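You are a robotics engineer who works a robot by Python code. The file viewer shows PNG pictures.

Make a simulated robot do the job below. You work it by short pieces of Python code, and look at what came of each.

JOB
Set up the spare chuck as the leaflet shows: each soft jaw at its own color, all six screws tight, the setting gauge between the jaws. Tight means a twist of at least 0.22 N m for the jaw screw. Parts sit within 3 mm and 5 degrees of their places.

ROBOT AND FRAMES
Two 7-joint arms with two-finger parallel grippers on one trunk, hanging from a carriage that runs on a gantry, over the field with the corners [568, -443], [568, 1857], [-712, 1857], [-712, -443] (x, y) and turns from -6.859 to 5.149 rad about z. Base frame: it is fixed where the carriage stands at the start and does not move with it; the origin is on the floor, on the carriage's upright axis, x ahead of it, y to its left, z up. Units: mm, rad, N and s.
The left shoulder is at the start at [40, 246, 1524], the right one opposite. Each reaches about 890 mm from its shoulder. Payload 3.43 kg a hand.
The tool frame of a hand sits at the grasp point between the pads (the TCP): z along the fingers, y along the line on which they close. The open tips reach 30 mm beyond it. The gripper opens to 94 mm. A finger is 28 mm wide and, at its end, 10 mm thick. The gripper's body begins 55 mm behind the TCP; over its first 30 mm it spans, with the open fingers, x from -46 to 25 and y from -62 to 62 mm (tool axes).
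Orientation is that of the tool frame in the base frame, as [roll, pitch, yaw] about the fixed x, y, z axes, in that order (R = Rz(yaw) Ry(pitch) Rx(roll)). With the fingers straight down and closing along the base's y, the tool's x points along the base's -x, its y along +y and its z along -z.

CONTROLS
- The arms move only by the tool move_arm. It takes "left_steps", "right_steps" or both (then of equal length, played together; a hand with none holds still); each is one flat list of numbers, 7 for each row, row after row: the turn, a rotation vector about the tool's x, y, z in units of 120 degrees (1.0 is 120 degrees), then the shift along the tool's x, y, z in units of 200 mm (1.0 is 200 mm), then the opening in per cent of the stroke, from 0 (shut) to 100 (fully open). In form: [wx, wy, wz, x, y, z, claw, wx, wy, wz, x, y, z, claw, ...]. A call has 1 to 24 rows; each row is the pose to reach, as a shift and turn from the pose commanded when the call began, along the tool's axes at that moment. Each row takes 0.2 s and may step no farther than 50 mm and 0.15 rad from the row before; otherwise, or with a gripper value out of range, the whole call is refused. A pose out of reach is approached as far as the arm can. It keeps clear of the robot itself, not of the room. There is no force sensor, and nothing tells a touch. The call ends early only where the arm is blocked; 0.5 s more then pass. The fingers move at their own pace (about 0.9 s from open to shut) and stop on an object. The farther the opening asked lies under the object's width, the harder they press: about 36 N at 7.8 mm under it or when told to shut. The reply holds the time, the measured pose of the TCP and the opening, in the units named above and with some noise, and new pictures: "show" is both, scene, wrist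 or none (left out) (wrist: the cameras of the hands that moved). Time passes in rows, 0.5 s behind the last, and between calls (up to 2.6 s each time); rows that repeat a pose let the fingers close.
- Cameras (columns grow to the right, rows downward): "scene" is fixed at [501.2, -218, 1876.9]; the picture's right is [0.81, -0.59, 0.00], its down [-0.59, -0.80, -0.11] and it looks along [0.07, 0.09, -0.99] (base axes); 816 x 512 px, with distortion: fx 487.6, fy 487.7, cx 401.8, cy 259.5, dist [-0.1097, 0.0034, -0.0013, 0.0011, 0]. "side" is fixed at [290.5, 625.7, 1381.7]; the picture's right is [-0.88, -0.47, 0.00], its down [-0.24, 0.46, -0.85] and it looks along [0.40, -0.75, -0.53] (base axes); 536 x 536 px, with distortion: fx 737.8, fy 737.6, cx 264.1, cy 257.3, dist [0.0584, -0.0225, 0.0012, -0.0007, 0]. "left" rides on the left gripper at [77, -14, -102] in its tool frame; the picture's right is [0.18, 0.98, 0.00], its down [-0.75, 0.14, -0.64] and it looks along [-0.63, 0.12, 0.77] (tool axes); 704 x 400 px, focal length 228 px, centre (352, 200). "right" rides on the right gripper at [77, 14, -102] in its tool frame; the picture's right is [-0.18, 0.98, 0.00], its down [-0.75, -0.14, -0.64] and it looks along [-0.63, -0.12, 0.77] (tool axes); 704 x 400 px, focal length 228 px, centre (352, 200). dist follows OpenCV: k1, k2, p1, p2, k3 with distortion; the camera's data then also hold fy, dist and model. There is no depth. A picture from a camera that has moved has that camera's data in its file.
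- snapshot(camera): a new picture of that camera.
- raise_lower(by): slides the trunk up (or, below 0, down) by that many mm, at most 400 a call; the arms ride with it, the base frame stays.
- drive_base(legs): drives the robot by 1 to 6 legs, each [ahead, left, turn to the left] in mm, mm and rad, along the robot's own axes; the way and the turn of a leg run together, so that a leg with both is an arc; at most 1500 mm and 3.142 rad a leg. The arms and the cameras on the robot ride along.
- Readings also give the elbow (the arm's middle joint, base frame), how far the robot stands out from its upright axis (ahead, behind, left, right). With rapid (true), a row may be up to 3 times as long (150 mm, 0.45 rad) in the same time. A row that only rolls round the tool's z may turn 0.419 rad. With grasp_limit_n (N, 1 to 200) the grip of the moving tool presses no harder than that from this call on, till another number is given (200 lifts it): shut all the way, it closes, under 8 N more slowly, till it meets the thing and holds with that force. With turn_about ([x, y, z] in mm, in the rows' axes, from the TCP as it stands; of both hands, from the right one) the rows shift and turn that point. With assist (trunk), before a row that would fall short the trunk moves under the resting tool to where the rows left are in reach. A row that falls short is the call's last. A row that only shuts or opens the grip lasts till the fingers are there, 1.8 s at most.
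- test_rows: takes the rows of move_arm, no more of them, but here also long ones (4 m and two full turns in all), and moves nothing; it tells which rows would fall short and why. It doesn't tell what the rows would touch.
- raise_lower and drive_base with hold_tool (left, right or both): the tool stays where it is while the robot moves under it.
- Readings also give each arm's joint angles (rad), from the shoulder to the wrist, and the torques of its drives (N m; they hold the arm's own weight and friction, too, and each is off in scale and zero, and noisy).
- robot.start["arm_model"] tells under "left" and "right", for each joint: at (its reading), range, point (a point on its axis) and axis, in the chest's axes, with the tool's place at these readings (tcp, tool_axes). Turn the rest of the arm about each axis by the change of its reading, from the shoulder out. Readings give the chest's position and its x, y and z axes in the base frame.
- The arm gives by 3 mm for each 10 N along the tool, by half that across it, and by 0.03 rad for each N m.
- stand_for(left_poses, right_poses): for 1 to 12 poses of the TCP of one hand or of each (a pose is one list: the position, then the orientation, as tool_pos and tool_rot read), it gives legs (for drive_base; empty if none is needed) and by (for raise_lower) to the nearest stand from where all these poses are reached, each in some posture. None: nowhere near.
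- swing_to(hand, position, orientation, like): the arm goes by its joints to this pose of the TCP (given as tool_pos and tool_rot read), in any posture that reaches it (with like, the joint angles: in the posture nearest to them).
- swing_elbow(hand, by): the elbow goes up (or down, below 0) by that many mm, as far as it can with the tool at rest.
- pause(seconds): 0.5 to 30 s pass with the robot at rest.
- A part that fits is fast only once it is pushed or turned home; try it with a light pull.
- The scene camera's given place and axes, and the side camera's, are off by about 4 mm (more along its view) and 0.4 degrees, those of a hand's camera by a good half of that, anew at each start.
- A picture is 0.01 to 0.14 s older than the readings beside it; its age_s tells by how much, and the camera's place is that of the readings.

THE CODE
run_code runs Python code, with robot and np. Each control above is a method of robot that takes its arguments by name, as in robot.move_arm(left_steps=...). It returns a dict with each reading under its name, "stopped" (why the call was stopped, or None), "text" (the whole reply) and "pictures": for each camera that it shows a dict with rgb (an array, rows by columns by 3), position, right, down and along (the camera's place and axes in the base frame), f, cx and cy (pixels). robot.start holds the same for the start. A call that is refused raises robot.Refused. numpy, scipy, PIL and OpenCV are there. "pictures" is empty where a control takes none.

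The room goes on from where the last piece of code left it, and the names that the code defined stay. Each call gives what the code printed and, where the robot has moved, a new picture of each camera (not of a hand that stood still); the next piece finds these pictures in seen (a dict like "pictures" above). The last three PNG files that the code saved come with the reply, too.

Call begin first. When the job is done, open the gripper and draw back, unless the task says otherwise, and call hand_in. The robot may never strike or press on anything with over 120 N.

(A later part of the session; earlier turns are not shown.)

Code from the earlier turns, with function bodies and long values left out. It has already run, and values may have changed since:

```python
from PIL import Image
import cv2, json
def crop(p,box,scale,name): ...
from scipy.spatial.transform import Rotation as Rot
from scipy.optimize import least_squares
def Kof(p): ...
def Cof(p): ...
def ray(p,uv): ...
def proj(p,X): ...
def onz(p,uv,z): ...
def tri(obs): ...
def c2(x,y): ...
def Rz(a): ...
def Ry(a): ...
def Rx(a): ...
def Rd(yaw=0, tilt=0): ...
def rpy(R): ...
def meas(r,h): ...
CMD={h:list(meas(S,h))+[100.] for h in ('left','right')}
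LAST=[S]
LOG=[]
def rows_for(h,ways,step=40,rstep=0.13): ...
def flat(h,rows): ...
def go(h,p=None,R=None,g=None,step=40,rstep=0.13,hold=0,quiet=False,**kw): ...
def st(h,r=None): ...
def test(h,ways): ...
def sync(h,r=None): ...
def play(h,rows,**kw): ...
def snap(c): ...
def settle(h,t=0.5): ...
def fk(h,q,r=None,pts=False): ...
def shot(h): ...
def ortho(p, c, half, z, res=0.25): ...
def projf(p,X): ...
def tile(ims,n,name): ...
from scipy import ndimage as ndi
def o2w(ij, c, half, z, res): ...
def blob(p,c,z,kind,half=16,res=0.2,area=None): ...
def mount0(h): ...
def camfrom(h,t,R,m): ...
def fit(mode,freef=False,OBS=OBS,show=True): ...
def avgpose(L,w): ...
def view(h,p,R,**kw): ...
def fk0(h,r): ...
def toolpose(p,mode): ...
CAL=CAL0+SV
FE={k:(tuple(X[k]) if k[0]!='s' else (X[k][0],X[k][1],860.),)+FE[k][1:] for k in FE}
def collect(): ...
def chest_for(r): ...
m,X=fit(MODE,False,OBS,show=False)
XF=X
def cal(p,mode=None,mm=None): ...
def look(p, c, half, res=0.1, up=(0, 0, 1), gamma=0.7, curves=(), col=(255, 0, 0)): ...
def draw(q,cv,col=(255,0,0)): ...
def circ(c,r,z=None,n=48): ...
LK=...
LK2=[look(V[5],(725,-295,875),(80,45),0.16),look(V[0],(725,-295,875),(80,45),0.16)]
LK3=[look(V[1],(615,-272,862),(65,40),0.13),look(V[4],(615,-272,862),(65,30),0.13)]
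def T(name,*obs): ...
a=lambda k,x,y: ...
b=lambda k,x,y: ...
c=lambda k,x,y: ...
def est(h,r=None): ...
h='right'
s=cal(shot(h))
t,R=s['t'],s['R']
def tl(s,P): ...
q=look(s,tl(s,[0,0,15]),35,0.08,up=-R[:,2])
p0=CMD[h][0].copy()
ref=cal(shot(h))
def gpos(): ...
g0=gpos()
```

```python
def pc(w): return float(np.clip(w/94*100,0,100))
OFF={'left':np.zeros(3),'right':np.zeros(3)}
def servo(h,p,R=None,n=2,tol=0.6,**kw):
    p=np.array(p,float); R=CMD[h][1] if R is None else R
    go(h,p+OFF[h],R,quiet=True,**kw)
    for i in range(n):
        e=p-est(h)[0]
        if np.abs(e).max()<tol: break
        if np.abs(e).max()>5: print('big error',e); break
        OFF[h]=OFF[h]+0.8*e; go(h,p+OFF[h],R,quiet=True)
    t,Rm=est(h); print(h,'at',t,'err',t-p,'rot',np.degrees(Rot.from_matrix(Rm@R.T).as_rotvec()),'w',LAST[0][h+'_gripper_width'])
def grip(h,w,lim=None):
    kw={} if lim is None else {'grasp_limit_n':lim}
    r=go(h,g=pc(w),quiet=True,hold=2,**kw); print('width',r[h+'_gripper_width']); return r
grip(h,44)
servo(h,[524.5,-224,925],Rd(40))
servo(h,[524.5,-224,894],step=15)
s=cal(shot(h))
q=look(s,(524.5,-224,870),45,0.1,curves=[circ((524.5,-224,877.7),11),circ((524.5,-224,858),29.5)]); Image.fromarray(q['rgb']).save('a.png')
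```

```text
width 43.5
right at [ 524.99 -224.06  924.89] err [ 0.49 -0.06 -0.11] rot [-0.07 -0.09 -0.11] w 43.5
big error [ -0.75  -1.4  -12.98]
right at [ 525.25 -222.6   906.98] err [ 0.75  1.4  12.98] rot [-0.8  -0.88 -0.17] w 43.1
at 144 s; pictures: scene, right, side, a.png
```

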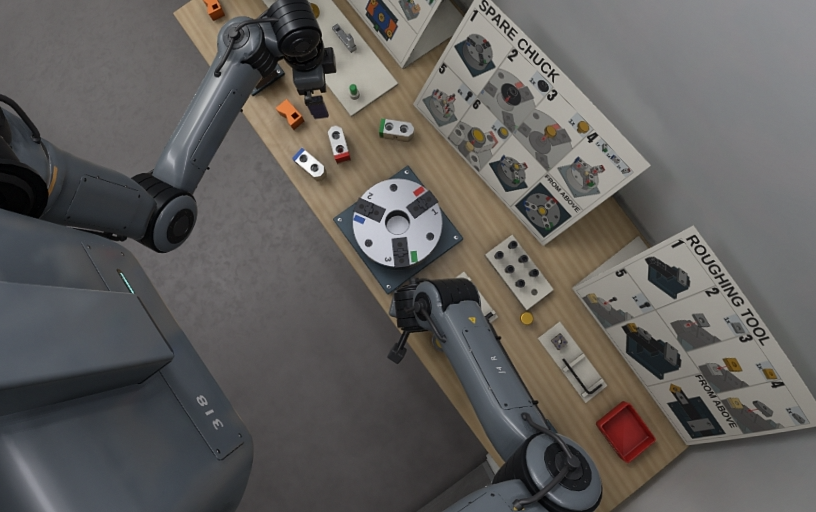

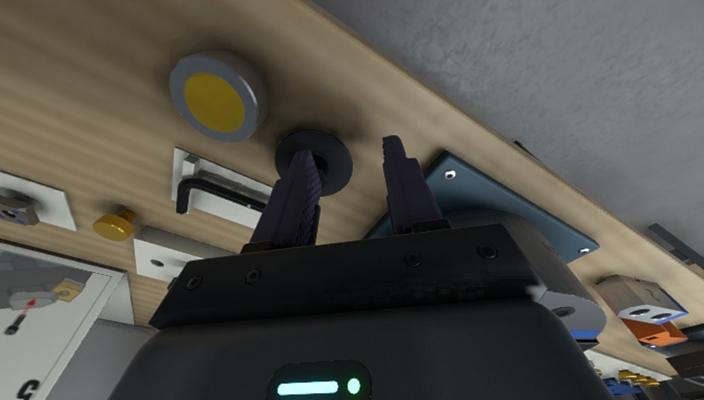

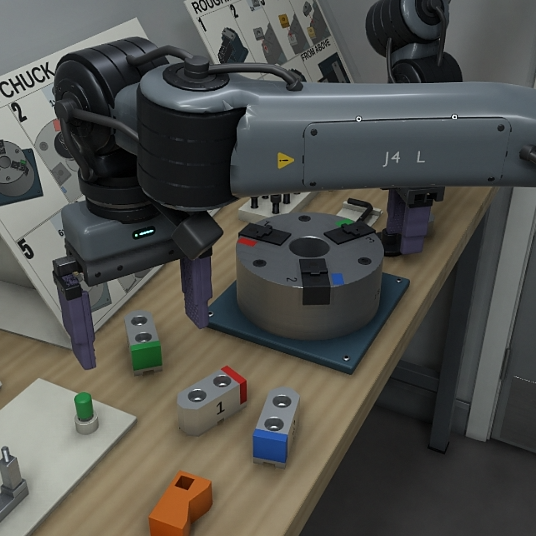

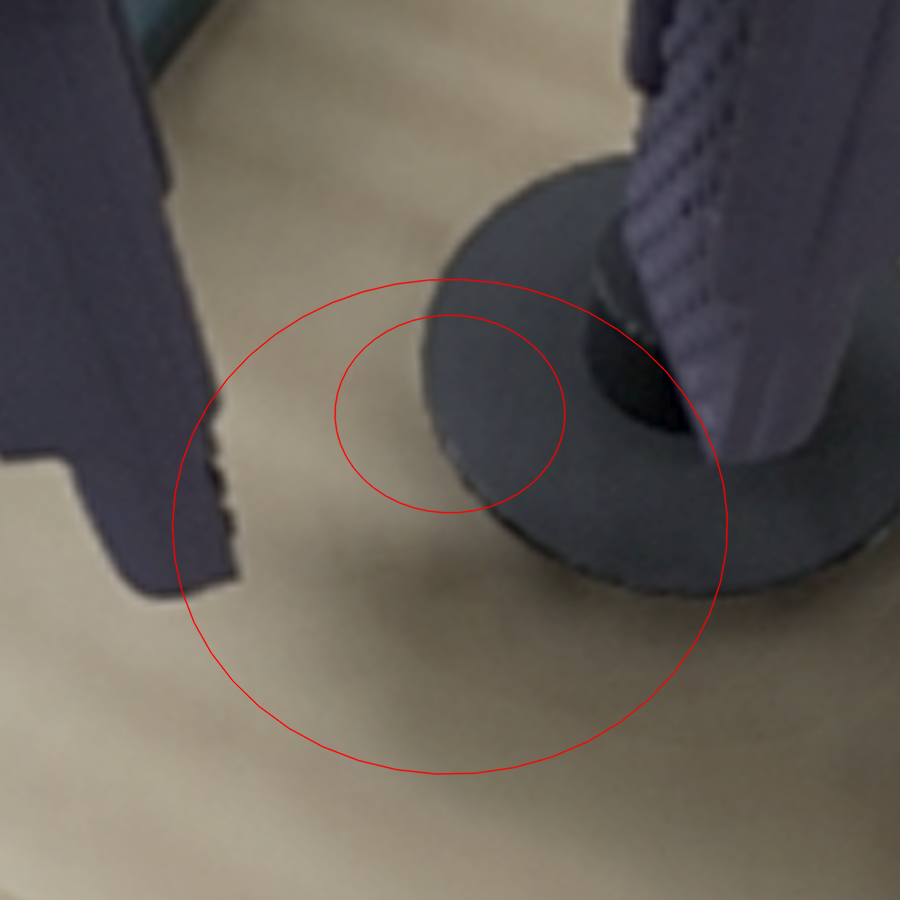

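```python
bad=s
go(h,[524.5,-224,950],step=15)
for l in LOG[-7:]: print(l[3]['t'],l[1],l[3]['right_tool_pos'],l[3]['right_tool_rot'],l[3]['right_gripper_width'],l[3]['right_joint angles'],l[3]['right_joint torques'])
s=cal(shot(h))
print(proj(bad,[530.3,-305.8,876]),proj(bad,[504.5,-151.5,860]))
tile([ortho(ref,(540,-240),70,865,0.25),ortho(bad,(540,-240),70,865,0.25),ortho(s,(540,-240),70,865,0.25)],3,'a.png')
```

```text
right t 145.3 pos [ 523.2 -223.5  950.4] err [-1.3  0.5  0.4] rerr(deg) [-0.07 -0.06 -0.09] w 43.2 q [ 0.99  0.45 -1.94  1.67 -0.98 -0.58  2.02]
139.6 [ 524.5 -224.5  960. ] [524.5, -224.9, 958.8] [-3.14, 0.001, -2.445] 0.0 [1.004, 0.463, -1.929, 1.698, -1.0, -0.576, 2.033] [17.58, 0.28, 7.0, 6.22, -0.29, 0.26, -0.05]
140.0 [ 524.5 -224.   960. ] [523.7, -223.3, 959.4] [-3.14, 0.001, -2.445] 0.0 [1.004, 0.463, -1.929, 1.7, -1.0, -0.578, 2.035] [16.93, 0.13, 6.91, 6.23, -0.32, 0.24, -0.02]
141.4 [ 524.5 -224.   960. ] [523.6, -223.3, 959.4] [-3.14, 0.001, -2.445] 43.5 [1.004, 0.461, -1.929, 1.7, -1.0, -0.578, 2.035] [17.48, 0.35, 6.97, 6.05, -0.27, 0.28, -0.05]
142.1 [ 524.5 -224.   925. ] [523.4, -224.7, 924.4] [-3.14, -0.001, -2.445] 43.5 [0.963, 0.422, -1.972, 1.587, -0.901, -0.559, 1.957] [17.54, 0.57, 6.85, 6.24, -0.13, 0.21, -0.07]
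142.6 [ 525.32 -223.98  925.35] [524.9, -224.2, 924.9] [-3.14, 0.001, -2.445] 43.5 [0.965, 0.422, -1.972, 1.585, -0.901, -0.557, 1.957] [17.84, -0.01, 6.9, 5.62, -0.39, 0.39, -0.07]
143.5 [ 525.32 -223.98  894.35] [525.8, -224.3, 907.0] [-3.121, 0.002, -2.446] 43.1 [0.93, 0.393, -1.977, 1.522, -0.867, -0.574, 1.925] [10.46, 0.85, 3.66, -1.32, 1.9, 0.23, -0.15]
145.3 [ 524.5 -224.   950. ] [523.2, -223.5, 950.4] [-3.14, 0.0, -2.445] 43.2 [0.991, 0.45, -1.937, 1.672, -0.976, -0.576, 2.016] [17.86, 0.03, 7.07, 5.82, -0.36, 0.4, -0.03]
[214.93 102.68] [447.23 170.56]
at 146 s; pictures: scene, right, side, a.png
```

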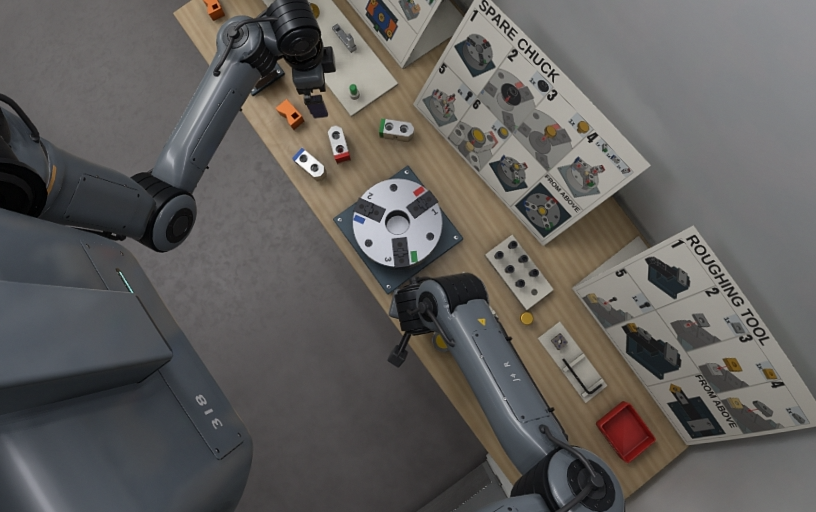

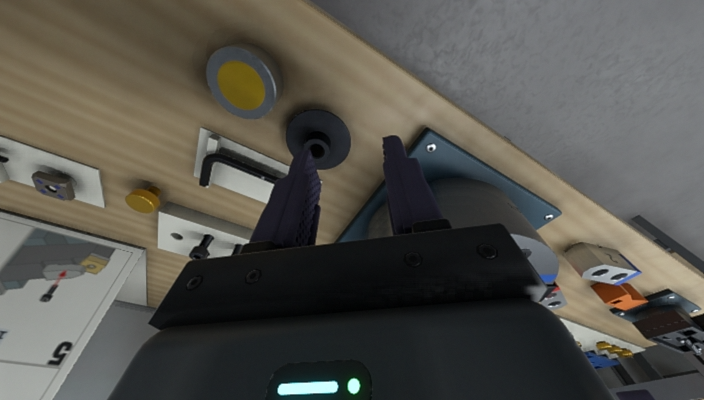

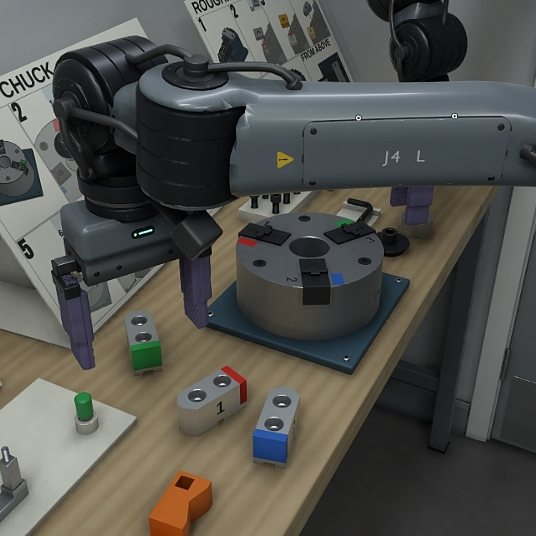

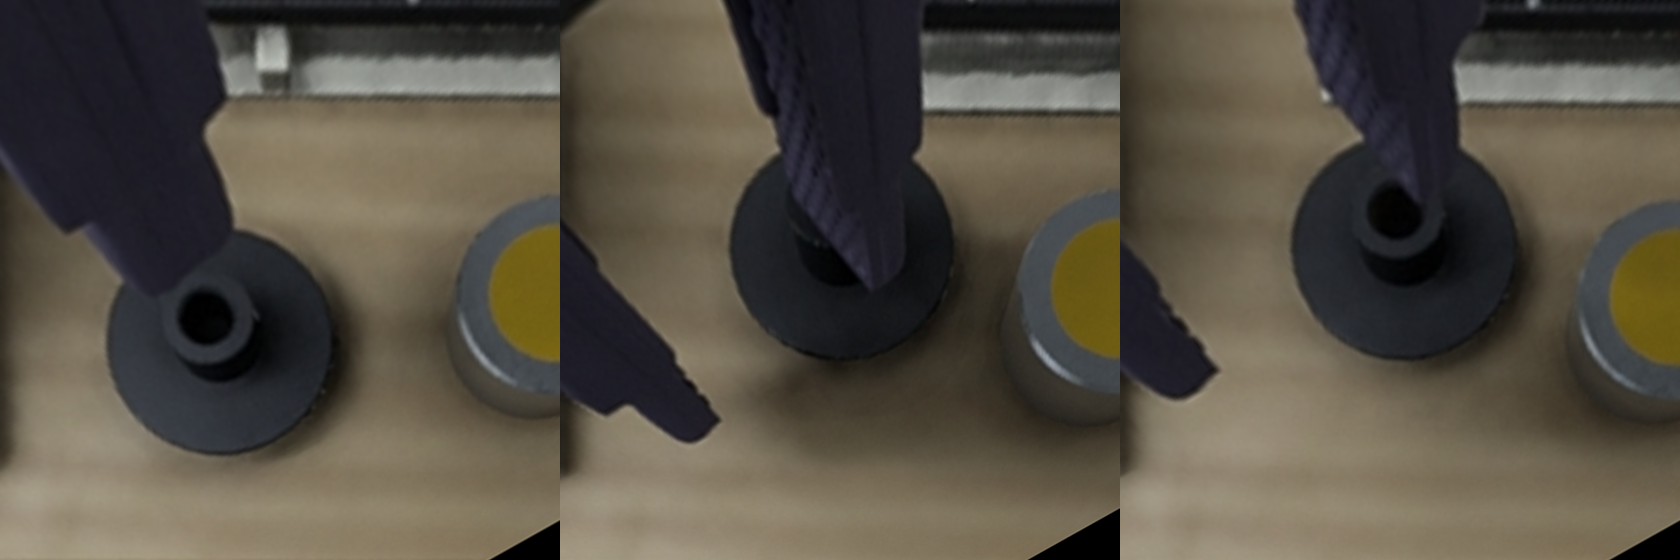

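```python
def samp(p,Xw,ch=None):
    uv=projf(p,Xw.reshape(-1,3)).astype(np.float32).reshape(Xw.shape[:-1]+(2,))
    im=p['rgb'].astype(np.float32)
    o=cv2.remap(im,uv[...,0],uv[...,1],cv2.INTER_CUBIC,borderValue=0)
    return o
def fitcirc(p,c,r,z,win=3,pol=0,angs=None,fixr=False,chan=None,it=2,R=None,verbose=True):
    # pol=+1: brighter outside
    c=np.array(c[:2],float)
    a=np.radians(np.arange(0,360,5) if angs is None else np.array(angs,float)); u=np.stack([np.cos(a),np.sin(a)],-1)
    for k in range(it):
        d=np.arange(-win,win+1e-6,0.1)
        xy=c+u[:,None,:]*(r+d)[None,:,None]; Xw=np.concatenate([xy,np.full(xy.shape[:2]+(1,),float(z))],-1)
        I=samp(p,Xw); 
        if chan is not None: I=(I@np.array(chan,float))[...,None]
        G=ndi.gaussian_filter1d(I,3,axis=1,order=1,mode='nearest')
        g=np.linalg.norm(G,axis=-1) if pol==0 else pol*G.mean(-1)
        j=g.argmax(1); gm=g.max(1); ok=(j>1)&(j<len(d)-2)&(gm>0.25*np.percentile(gm,75))
        E=xy[np.arange(len(a)),j][ok]
        f=lambda x:np.linalg.norm(E-x[:2],axis=1)-(r if fixr else x[2])
        s=least_squares(f,np.r_[c,r],loss='cauchy',f_scale=0.2); c=s.x[:2]
        if not fixr: r=s.x[2]
        win=max(1.2,win/2)
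    if verbose: print('circle',c,'r %.2f'%r,'n',ok.sum(),'inl',(np.abs(s.fun)<0.3).sum())
    return np.r_[c,z],r
def down(h,p,R=None,dz=3,lag=2.2,verbose=True):
    # guarded straight move; stops when the hand lags in z
    p=np.array(p,float); R=CMD[h][1] if R is None else R
    a=CMD[h][0]-OFF[h]; n=max(1,int(np.ceil(np.linalg.norm(p-a)/dz)))
    for i in range(1,n+1):
        w=a+(p-a)*i/n; r=go(h,w+OFF[h],R,quiet=True); t,Rm=est(h); e=t-w
        if verbose>1: print(w,e,np.degrees(Rot.from_matrix(Rm@R.T).as_rotvec()))
        if e[2]>lag:
            print('contact at',t,'err',e,'rot',np.degrees(Rot.from_matrix(Rm@R.T).as_rotvec())); return False
    if verbose: print('down at',t,'err',e,'rot',np.degrees(Rot.from_matrix(Rm@R.T).as_rotvec()))
    return True
servo(h,[549,-240,935],Rd(40))
s=cal(shot(h))
cf,rf=fitcirc(s,(549.5,-240),29.7,858.5,pol=1); cb,rb=fitcirc(s,cf,6.5,877.7,win=2.5,pol=1)
q=look(s,cf+[0,0,10],45,0.1,curves=[circ(cb,rb),circ(cf,rf)]); Image.fromarray(q['rgb']).save('a.png')
```

```text
right at [ 548.59 -240.91  934.5 ] err [-0.41 -0.91 -0.5 ] rot [-0.06 -0.07 -0.15] w 43.2
circle [ 551.24 -240.29] r 29.39 n 57 inl 56
circle [ 550.35 -240.52] r 6.86 n 72 inl 54
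at 148 s; pictures: scene, right, side, a.png
```

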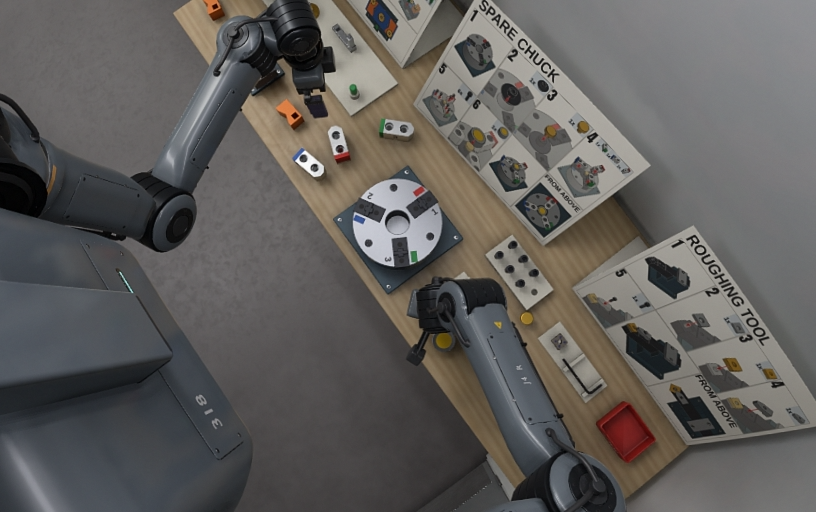

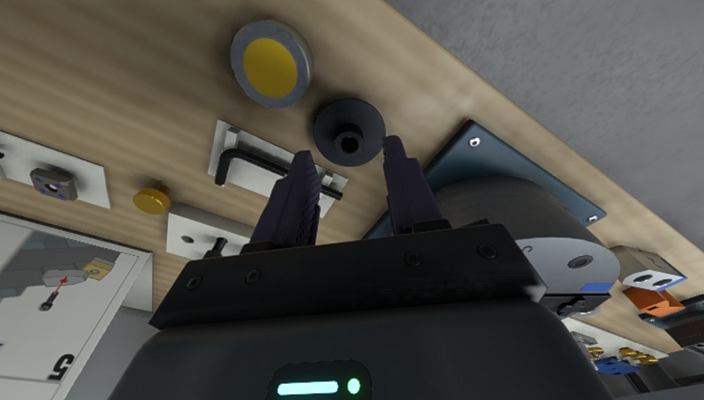

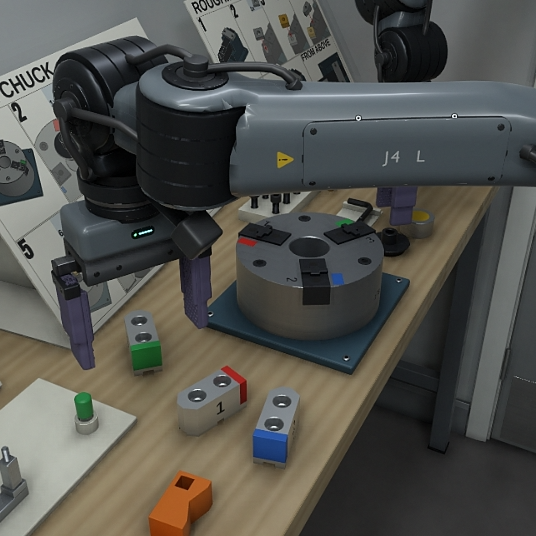

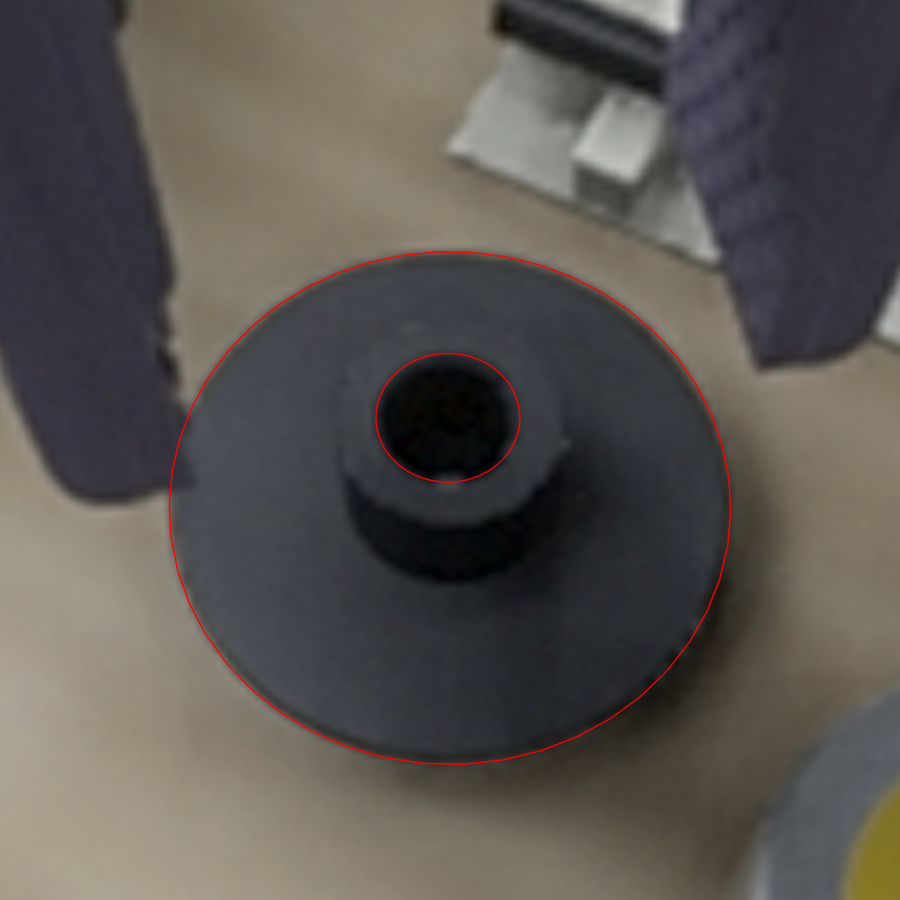

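```python
servo(h,[550.8,-240.4,915])
s=cal(shot(h)); cf,rf=fitcirc(s,(550.8,-240.4),29.5,858.5,pol=1)
assert np.linalg.norm(cf[:2]-[550.8,-240.4])<2
ok=down(h,[550.8,-240.4,893.5],dz=4); assert ok
s=cal(shot(h)); cf,rf=fitcirc(s,(550.8,-240.4),29.5,858.5,pol=1)
grip(h,0)
s1=cal(shot(h)); cf,rf=fitcirc(s1,(550.8,-240.4),29.5,858.5,pol=1); print(s1['t'],s1['R'].T@(cf-s1['t']))
down(h,[550.8,-240.4,925],dz=10,lag=10)
s2=cal(shot(h)); cf2,rf=fitcirc(s2,(550.8,-240.4),29.5,858.5+s2['t'][2]-s1['t'][2],pol=1); print(s2['t'],s2['R'].T@(cf2-s2['t']))
tile([look(x,x['t']-[0,0,25],45,0.15)['rgb'] for x in (s,s1,s2)],3,'a.png')
```

```text
right at [ 550.8  -239.93  914.46] err [-0.    0.47 -0.54] rot [-0.07 -0.07 -0.1 ] w 43.2
circle [ 551.25 -239.86] r 29.48 n 51 inl 47
down at [ 551.41 -239.18  892.84] err [ 0.61  1.22 -0.66] rot [-0.08 -0.01 -0.1 ]
circle [ 551.79 -239.32] r 29.63 n 39 inl 36
width 21.4
circle [ 551.48 -239.04] r 29.64 n 44 inl 37
[ 551.45 -238.92  892.86] [ 0.07 -0.08 34.36]
down at [ 551.51 -239.88  924.66] err [ 0.71  0.52 -0.34] rot [-0.05 -0.09 -0.14]
circle [ 551.54 -239.87] r 29.59 n 50 inl 44
[ 551.47 -239.73  924.68] [ 0.07 -0.09 34.36]
at 159 s; pictures: scene, right, side, a.png
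```

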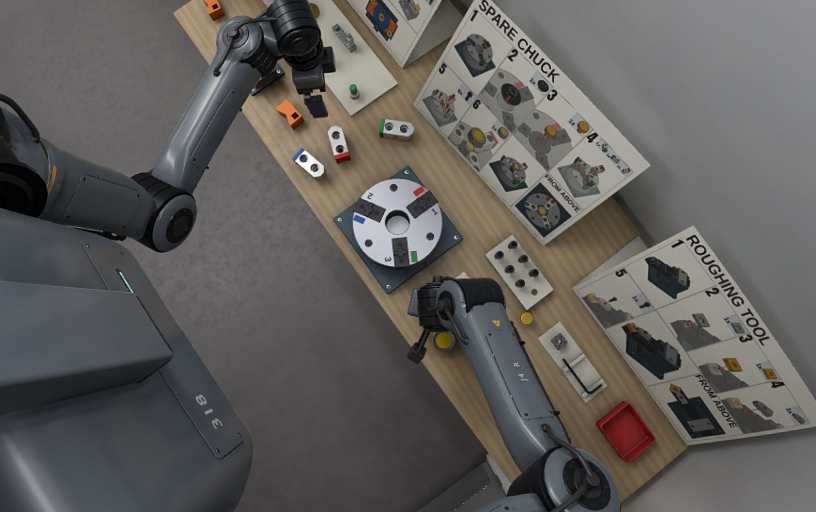

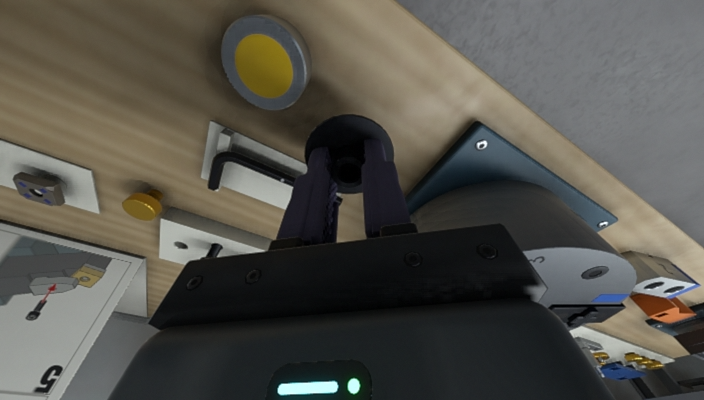

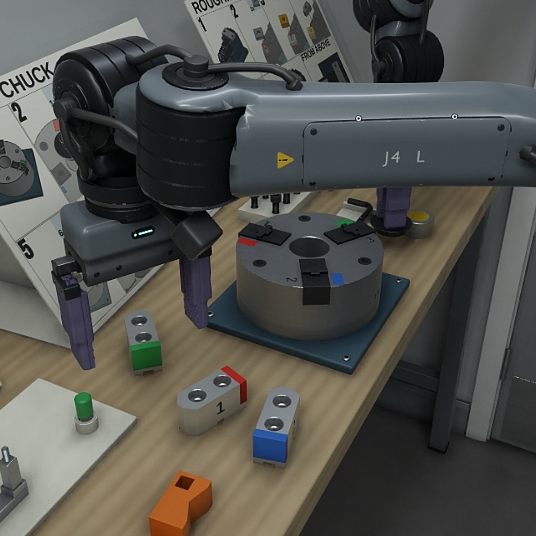

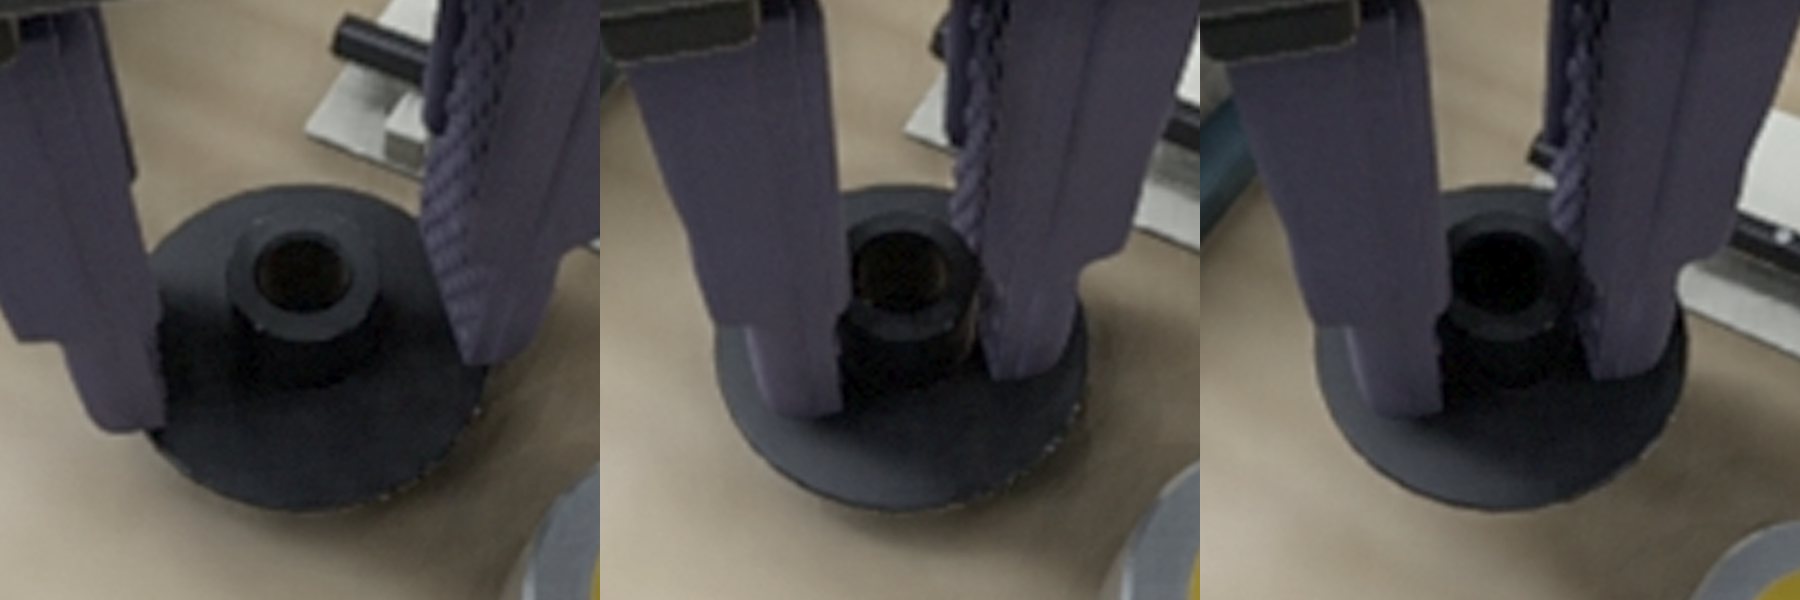

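```python
CF={k:np.array(XF[k]) for k in ('red','green','blue','b1','b2','b3')}
for k in CF: CF[k][2]=935.55
CC=(CF['b1']+CF['b2']+CF['b3'])/3; print(CC,(CF['red']+CF['green']+CF['blue'])/3,[np.degrees(np.arctan2(*(CF[k]-CC)[1::-1])).round(2) for k in CF],[np.linalg.norm(CF[k]-CC).round(2) for k in CF])
AREA={'r':(235,275),'g':(222,272),'b':(225,275),'dark':(172,200)}
def feats(s,keys=None):
    ob=[]
    for k in (keys or CF):
        kind=FE[k][1]; b=blob(s,CF[k],935.55,kind,FE[k][3],area=AREA[kind])
        if b and np.linalg.norm(b[0]-CF[k])<3.5: ob.append((k,CF[k],b[1]))
    return ob
def reg(s,extra=(),verbose=True,keys=None):
    ob=feats(s,keys)+list(extra); h=s['cam']
    def mk(x): 
        R=Rot.from_rotvec(x[3:]).as_matrix()@s['R']; t=s['t']+x[:3]
        q=camfrom(h,t,R,m[h]); q.update(rgb=s['rgb'],cam=h,r=s['r'],t=t,R=R); return q
    def res(x):
        q=mk(x); return np.concatenate([(projf(q,X)[0]-uv)/0.25 for k,X,uv in ob]+[x[:3]/0.7,x[3:]/0.0015])
    o=least_squares(res,np.zeros(6),loss='soft_l1'); q=mk(o.x)
    if verbose: print('reg',[k for k,_,_ in ob],'d',o.x[:3],np.degrees(o.x[3:]),'res',np.abs(o.fun[:-6]*.25).max().round(2) if ob else None)
    q['n']=len(ob); return q
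VC=[reg(cal(p)) for i,p in enumerate(CAL) if i in (0,1,2,3,4,5,7,9,10,11,18,19,22,27,28,29,30)]
for q in VC: fitcirc(q,CC,24,935.55,win=2,pol=1)
tile([ortho(VC[i],(660,-63),35,939,0.14) for i in (5,9,12,16,2,0)],3,'a.png')
```

```text
[593.21 -63.18 935.55] [593.32 -62.99 935.55] [np.float64(19.45), np.float64(-100.62), np.float64(139.31), np.float64(59.92), np.float64(-60.06), np.float64(179.91)] [np.float64(75.5), np.float64(74.9), np.float64(75.25), np.float64(69.94), np.float64(69.97), np.float64(69.98)]
reg ['red', 'green', 'blue', 'b1', 'b3'] d [ 0.21  0.12 -0.24] [ 0.02 -0.02 -0.02] res 0.4
reg ['red', 'green', 'blue', 'b1', 'b2', 'b3'] d [-0.18  0.52  0.1 ] [ 0.02  0.01 -0.08] res 0.29
reg ['green', 'blue', 'b1', 'b2'] d [ 0.53  0.43 -0.08] [ 0.02  0.01 -0.01] res 0.4
reg ['b1', 'b2', 'b3'] d [-0.17  0.41 -0.28] [ 0.01 -0.01 -0.07] res 0.12
reg ['red', 'green', 'blue', 'b1', 'b2'] d [0.12 0.43 0.14] [ 0.01 -0.02 -0.01] res 0.24
reg ['red', 'green', 'b1', 'b2', 'b3'] d [ 0.34 -0.    0.07] [-0.   -0.01 -0.04] res 0.3
reg ['red', 'green', 'blue', 'b2', 'b3'] d [-0.14 -0.39  0.07] [-0.   -0.01  0.08] res 0.25
reg ['red', 'green', 'blue', 'b1', 'b2', 'b3'] d [-0.05 -0.31  0.39] [-0.01  0.    0.03] res 0.24
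reg ['blue', 'b1', 'b2'] d [-0.35  0.01 -0.36] [-0.01  0.02  0.01] res 0.22
reg ['red', 'green', 'blue', 'b1', 'b2', 'b3'] d [-0.13  0.25 -0.74] [-0.   -0.    0.03] res 0.35
reg ['red', 'blue', 'b1', 'b2', 'b3'] d [ 0.12  0.71 -0.04] [0.01 0.   0.04] res 0.14
reg ['red', 'green', 'blue', 'b2'] d [ 0.02 -0.13 -0.04] [ 0.   -0.02  0.04] res 0.21
reg ['red', 'green', 'blue', 'b2'] d [-0.04 -0.42 -0.78] [-0.01  0.01 -0.01] res 0.63
reg ['red', 'b1', 'b2', 'b3'] d [-0.    0.1  -0.17] [ 0.01 -0.07 -0.05] res 0.25
reg ['red', 'green', 'blue', 'b3'] d [ 0.15 -0.58 -0.21] [ 0.01 -0.03 -0.02] res 0.25
reg ['red', 'green', 'blue', 'b1', 'b3'] d [-0.33 -0.05 -0.13] [ 0.01 -0.   -0.03] res 0.58
reg ['red', 'green', 'blue', 'b1'] d [-0.56 -0.13 -0.32] [-0.   -0.   -0.02] res 0.27
circle [592.34 -62.99] r 23.92 n 72 inl 56
circle [592.98 -63.45] r 24.61 n 68 inl 54
circle [593.34 -63.23] r 24.45 n 72 inl 66
circle [592.3  -62.39] r 24.12 n 70 inl 55
circle [593.24 -62.08] r 24.27 n 69 inl 47
circle [594.06 -62.15] r 23.99 n 69 inl 59
circle [592.33 -62.73] r 23.89 n 72 inl 60
circle [592.38 -63.56] r 24.30 n 72 inl 41
circle [593.23 -63.43] r 24.60 n 62 inl 52
circle [593.5  -63.32] r 24.68 n 72 inl 49
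circle [592.4  -64.09] r 23.70 n 70 inl 52
circle [592.53 -62.64] r 23.90 n 72 inl 55
circle [593.35 -63.22] r 24.59 n 72 inl 68
circle [592.36 -62.06] r 23.64 n 72 inl 59
circle [592.29 -62.87] r 23.90 n 72 inl 56
circle [592.44 -62.93] r 23.90 n 71 inl 61
circle [593.9  -62.03] r 24.10 n 72 inl 57
at 159 s; pictures: a.png
```

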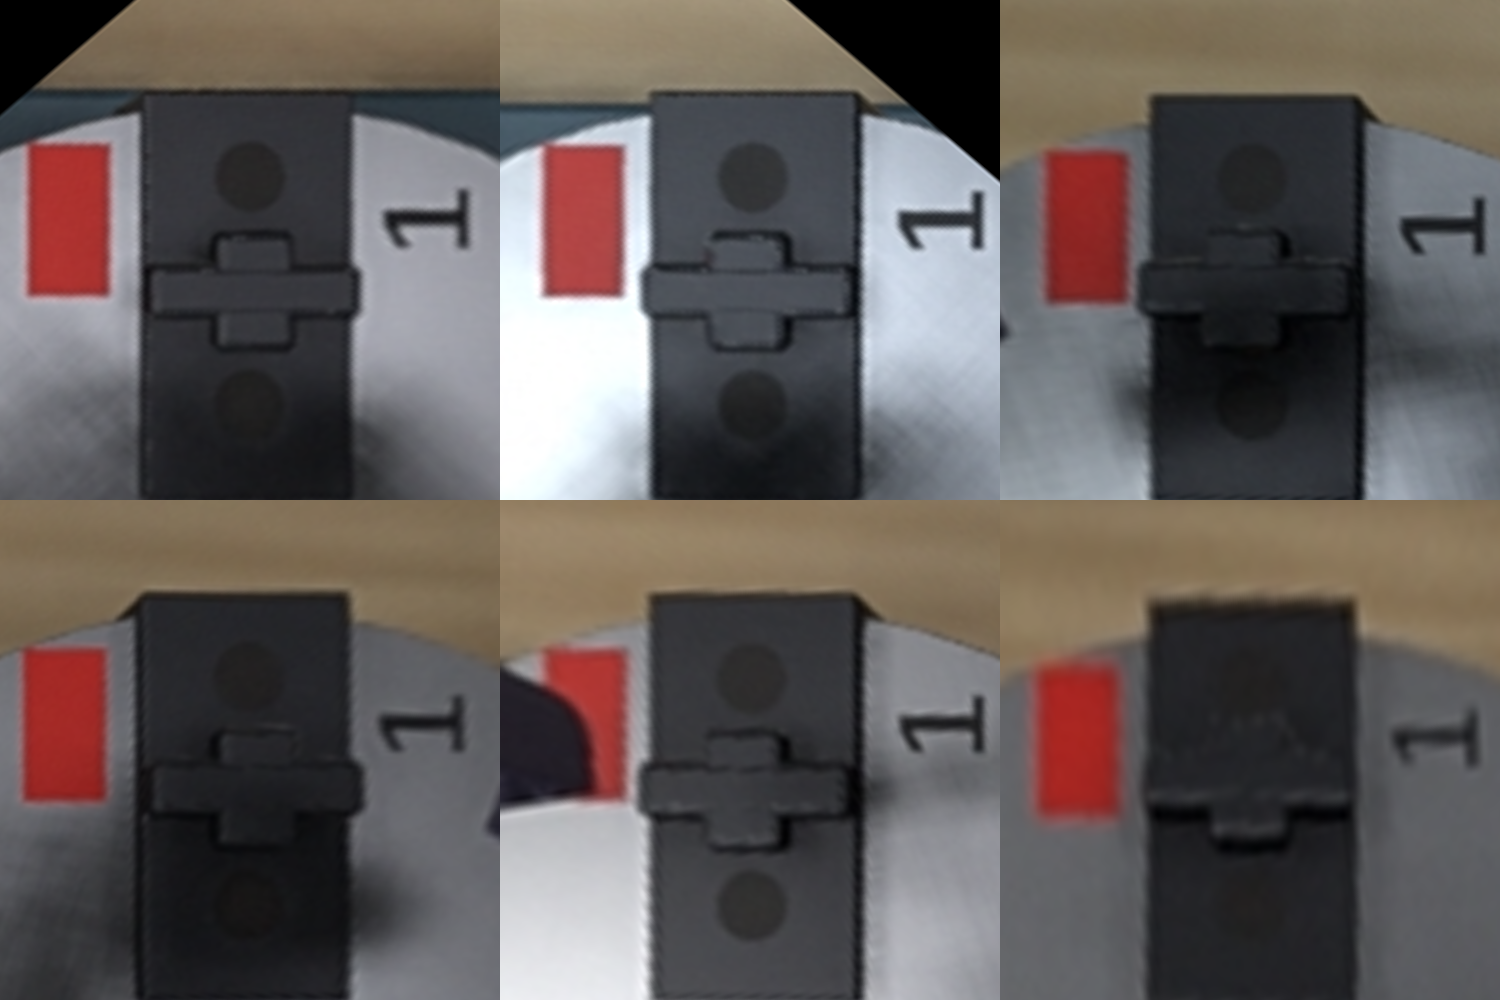

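```python
CC=np.array([593.25,-63.15,935.55])
def vservo(h,p,R=None,n=4,tol=0.35,keys=None,extra=None):
    p=np.array(p,float); R=CMD[h][1] if R is None else R
    go(h,p+OFF[h],R,quiet=True)
    for i in range(n+1):
        s=cal(shot(h)); s=reg(s,verbose=False,keys=keys,extra=extra(s) if extra else ()); e=p-s['t']
        er=np.degrees(Rot.from_matrix(s['R']@R.T).as_rotvec())
        print(' vis',s['n'],'err',-e,'rot',er)
        if (np.abs(e[:2]).max()<tol and abs(e[2])<1) or i==n: break
        if np.abs(e).max()>4: print('big'); break
        OFF[h]=OFF[h]+0.8*e; go(h,p+OFF[h],R,quiet=True)
    return s
go(h,[551,-240,1005],quiet=True)
go(h,[593.25,-63.15,1005],quiet=True)
s=vservo(h,[593.25,-63.15,984])
q=look(s,CC,60,0.12,curves=[circ(CC,24)]); Image.fromarray(q['rgb']).save('a.png')
```

```text
vis 4 err [ 1.71  0.01 -0.5 ] rot [-0.03 -0.11 -0.07]
 vis 4 err [ 0.64  0.53 -0.8 ] rot [-0.04 -0.11 -0.08]
 vis 4 err [-0.89  0.34 -0.6 ] rot [-0.1  -0.08 -0.07]
 vis 4 err [-0.27 -0.28 -0.2 ] rot [-0.15 -0.11 -0.09]
at 165 s; pictures: scene, right, side, a.png
```

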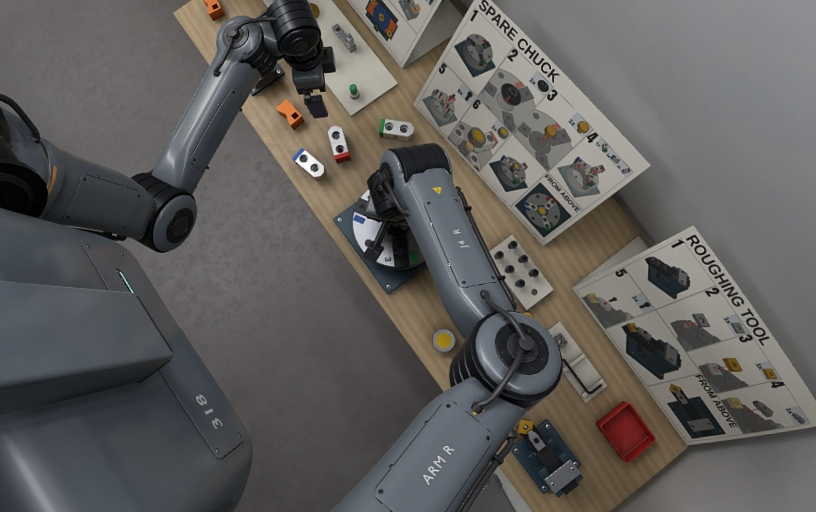

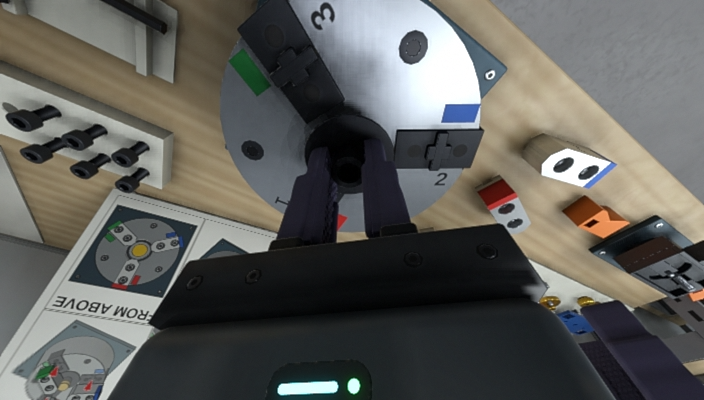

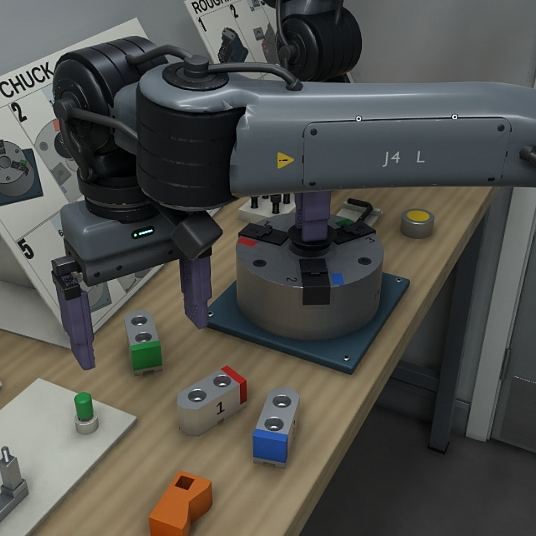

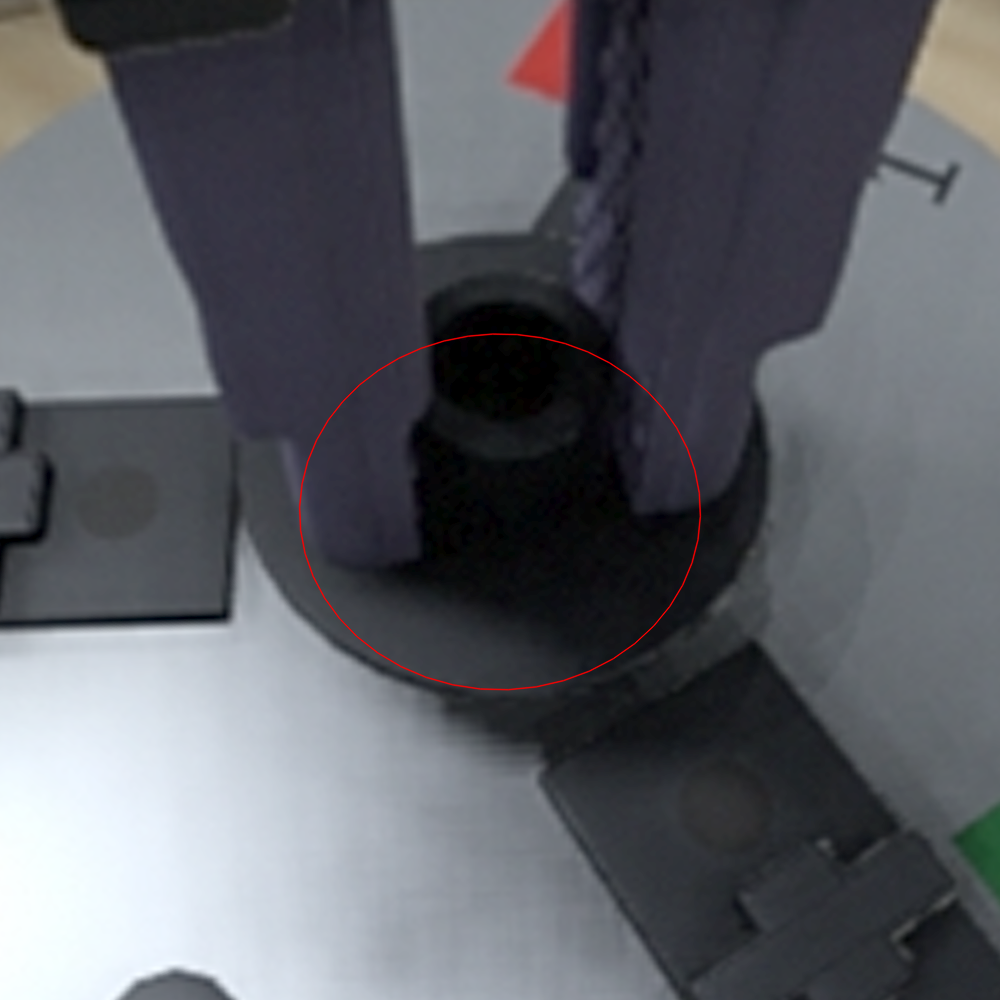

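```python
ok=down(h,[593.25,-63.15,966],dz=1.5,verbose=2)
s=reg(cal(shot(h))); print(s['t'],LAST[0]['right_joint torques'])
sd=snap('side'); crop(sd,(250,190,380,290),8,'a.png')
```

```text
[593.25 -63.15 982.5 ] [0.23 0.68 0.76] [-0.11 -0.02 -0.08]
[593.25 -63.15 981.  ] [-1.31  0.49  1.16] [-0.1  -0.05 -0.08]
[593.25 -63.15 979.5 ] [-0.94 -0.45  0.64] [-0.12 -0.07 -0.11]
[593.25 -63.15 978.  ] [-0.29 -0.62  0.68] [-0.11 -0.12 -0.13]
[593.25 -63.15 976.5 ] [-0.39 -0.52  1.57] [-0.09 -0.09 -0.14]
[593.25 -63.15 975.  ] [0.02 0.17 1.37] [-0.03 -0.13 -0.19]
[593.25 -63.15 973.5 ] [0.22 0.84 2.69] [ 0.01 -0.13 -0.11]
contact at [593.47 -62.31 976.19] err [0.22 0.84 2.69] rot [ 0.01 -0.13 -0.11]
reg ['green', 'blue', 'b2', 'b3'] d [ 0.65 -0.32 -0.88] [-0.01 -0.02  0.02] res 0.66
[594.27 -62.58 975.5 ] [17.25, -2.51, 6.47, 4.97, -0.73, 0.79, -0.05]
at 170 s; pictures: scene, right, side, a.png
```

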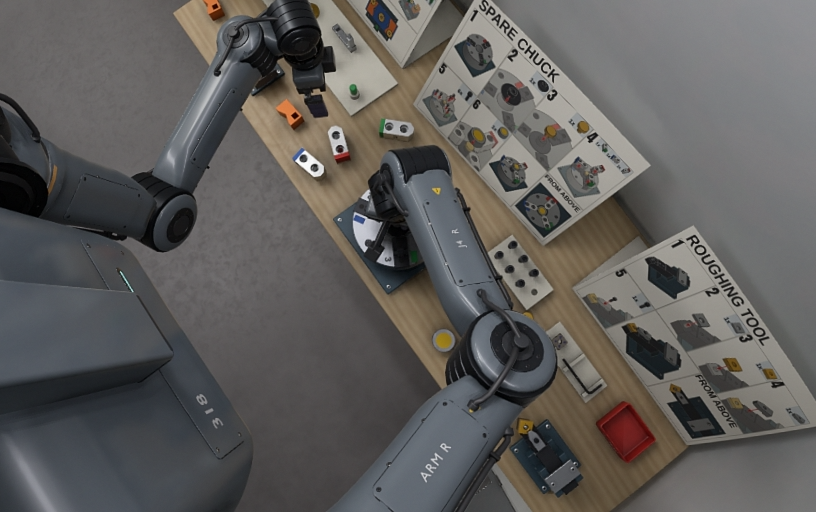

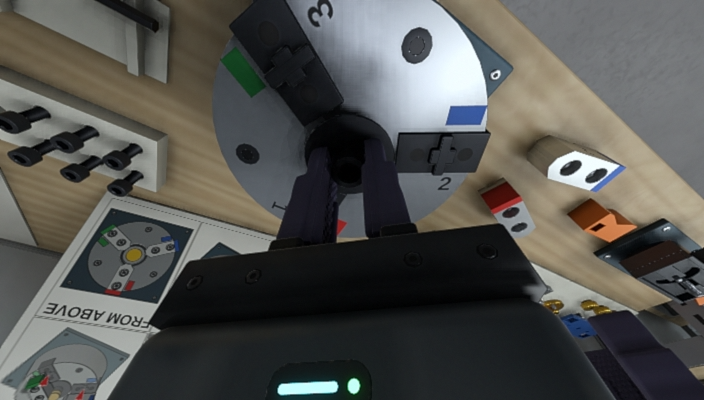

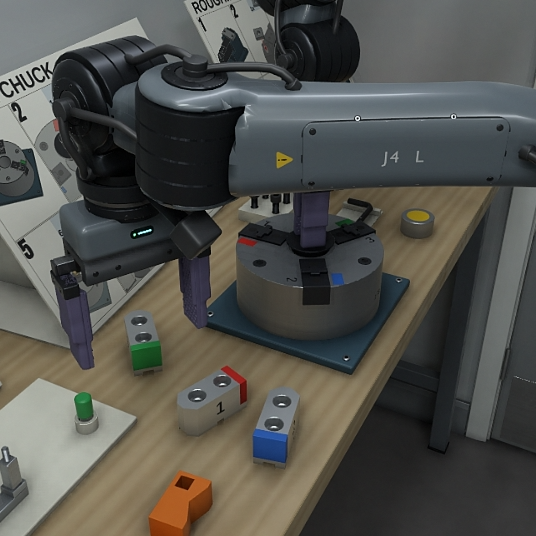

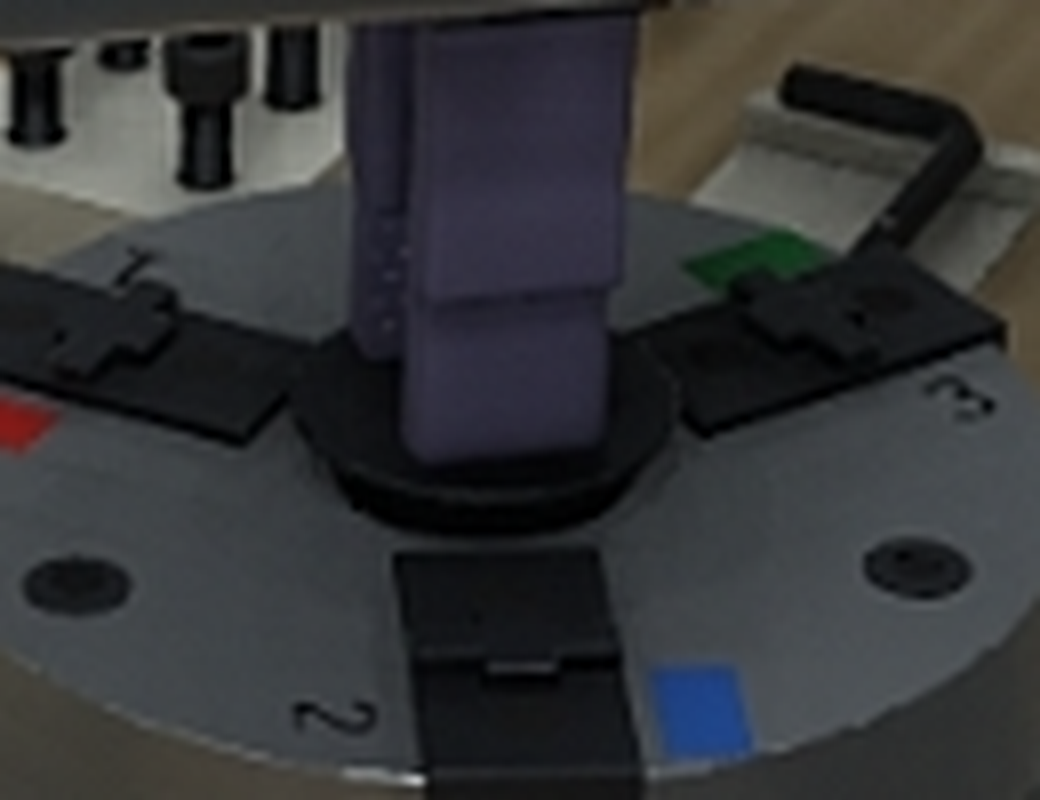

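```python
def push(h,p,R=None):
    R=CMD[h][1] if R is None else R
    r=go(h,np.array(p,float)+OFF[h],R,quiet=True); t,Rm=est(h)
    print(np.array(p,float),'->',t,'rot',np.degrees(Rot.from_matrix(Rm@R.T).as_rotvec()),'tq',np.array(r[h+'_joint torques'])); return t
for z in (972,970.5,969):
    t=push(h,[593.25,-63.15,z])
s=reg(cal(shot(h))); print(s['t'])
sd=snap('side'); crop(sd,(250,190,380,290),8,'a.png')
```

```text
[593.25 -63.15 972.  ] -> [593.5  -62.13 973.06] rot [ 0.11 -0.26 -0.13] tq [18.78 -2.42  7.02  5.   -0.98  0.76 -0.1 ]
[593.25 -63.15 970.5 ] -> [593.49 -62.2  972.  ] rot [ 0.1  -0.25 -0.12] tq [18.53 -2.31  6.68  5.19 -1.23  0.64 -0.06]
[593.25 -63.15 969.  ] -> [593.71 -63.34 970.9 ] rot [ 0.1  -0.27 -0.16] tq [18.15 -2.73  6.49  4.76 -1.28  0.79 -0.09]
reg ['green', 'blue', 'b2', 'b3'] d [ 0.58  0.71 -0.54] [ 0.02 -0.01  0.01] res 0.58
[594.41 -62.28 970.32]
at 172 s; pictures: scene, right, side, a.png
```

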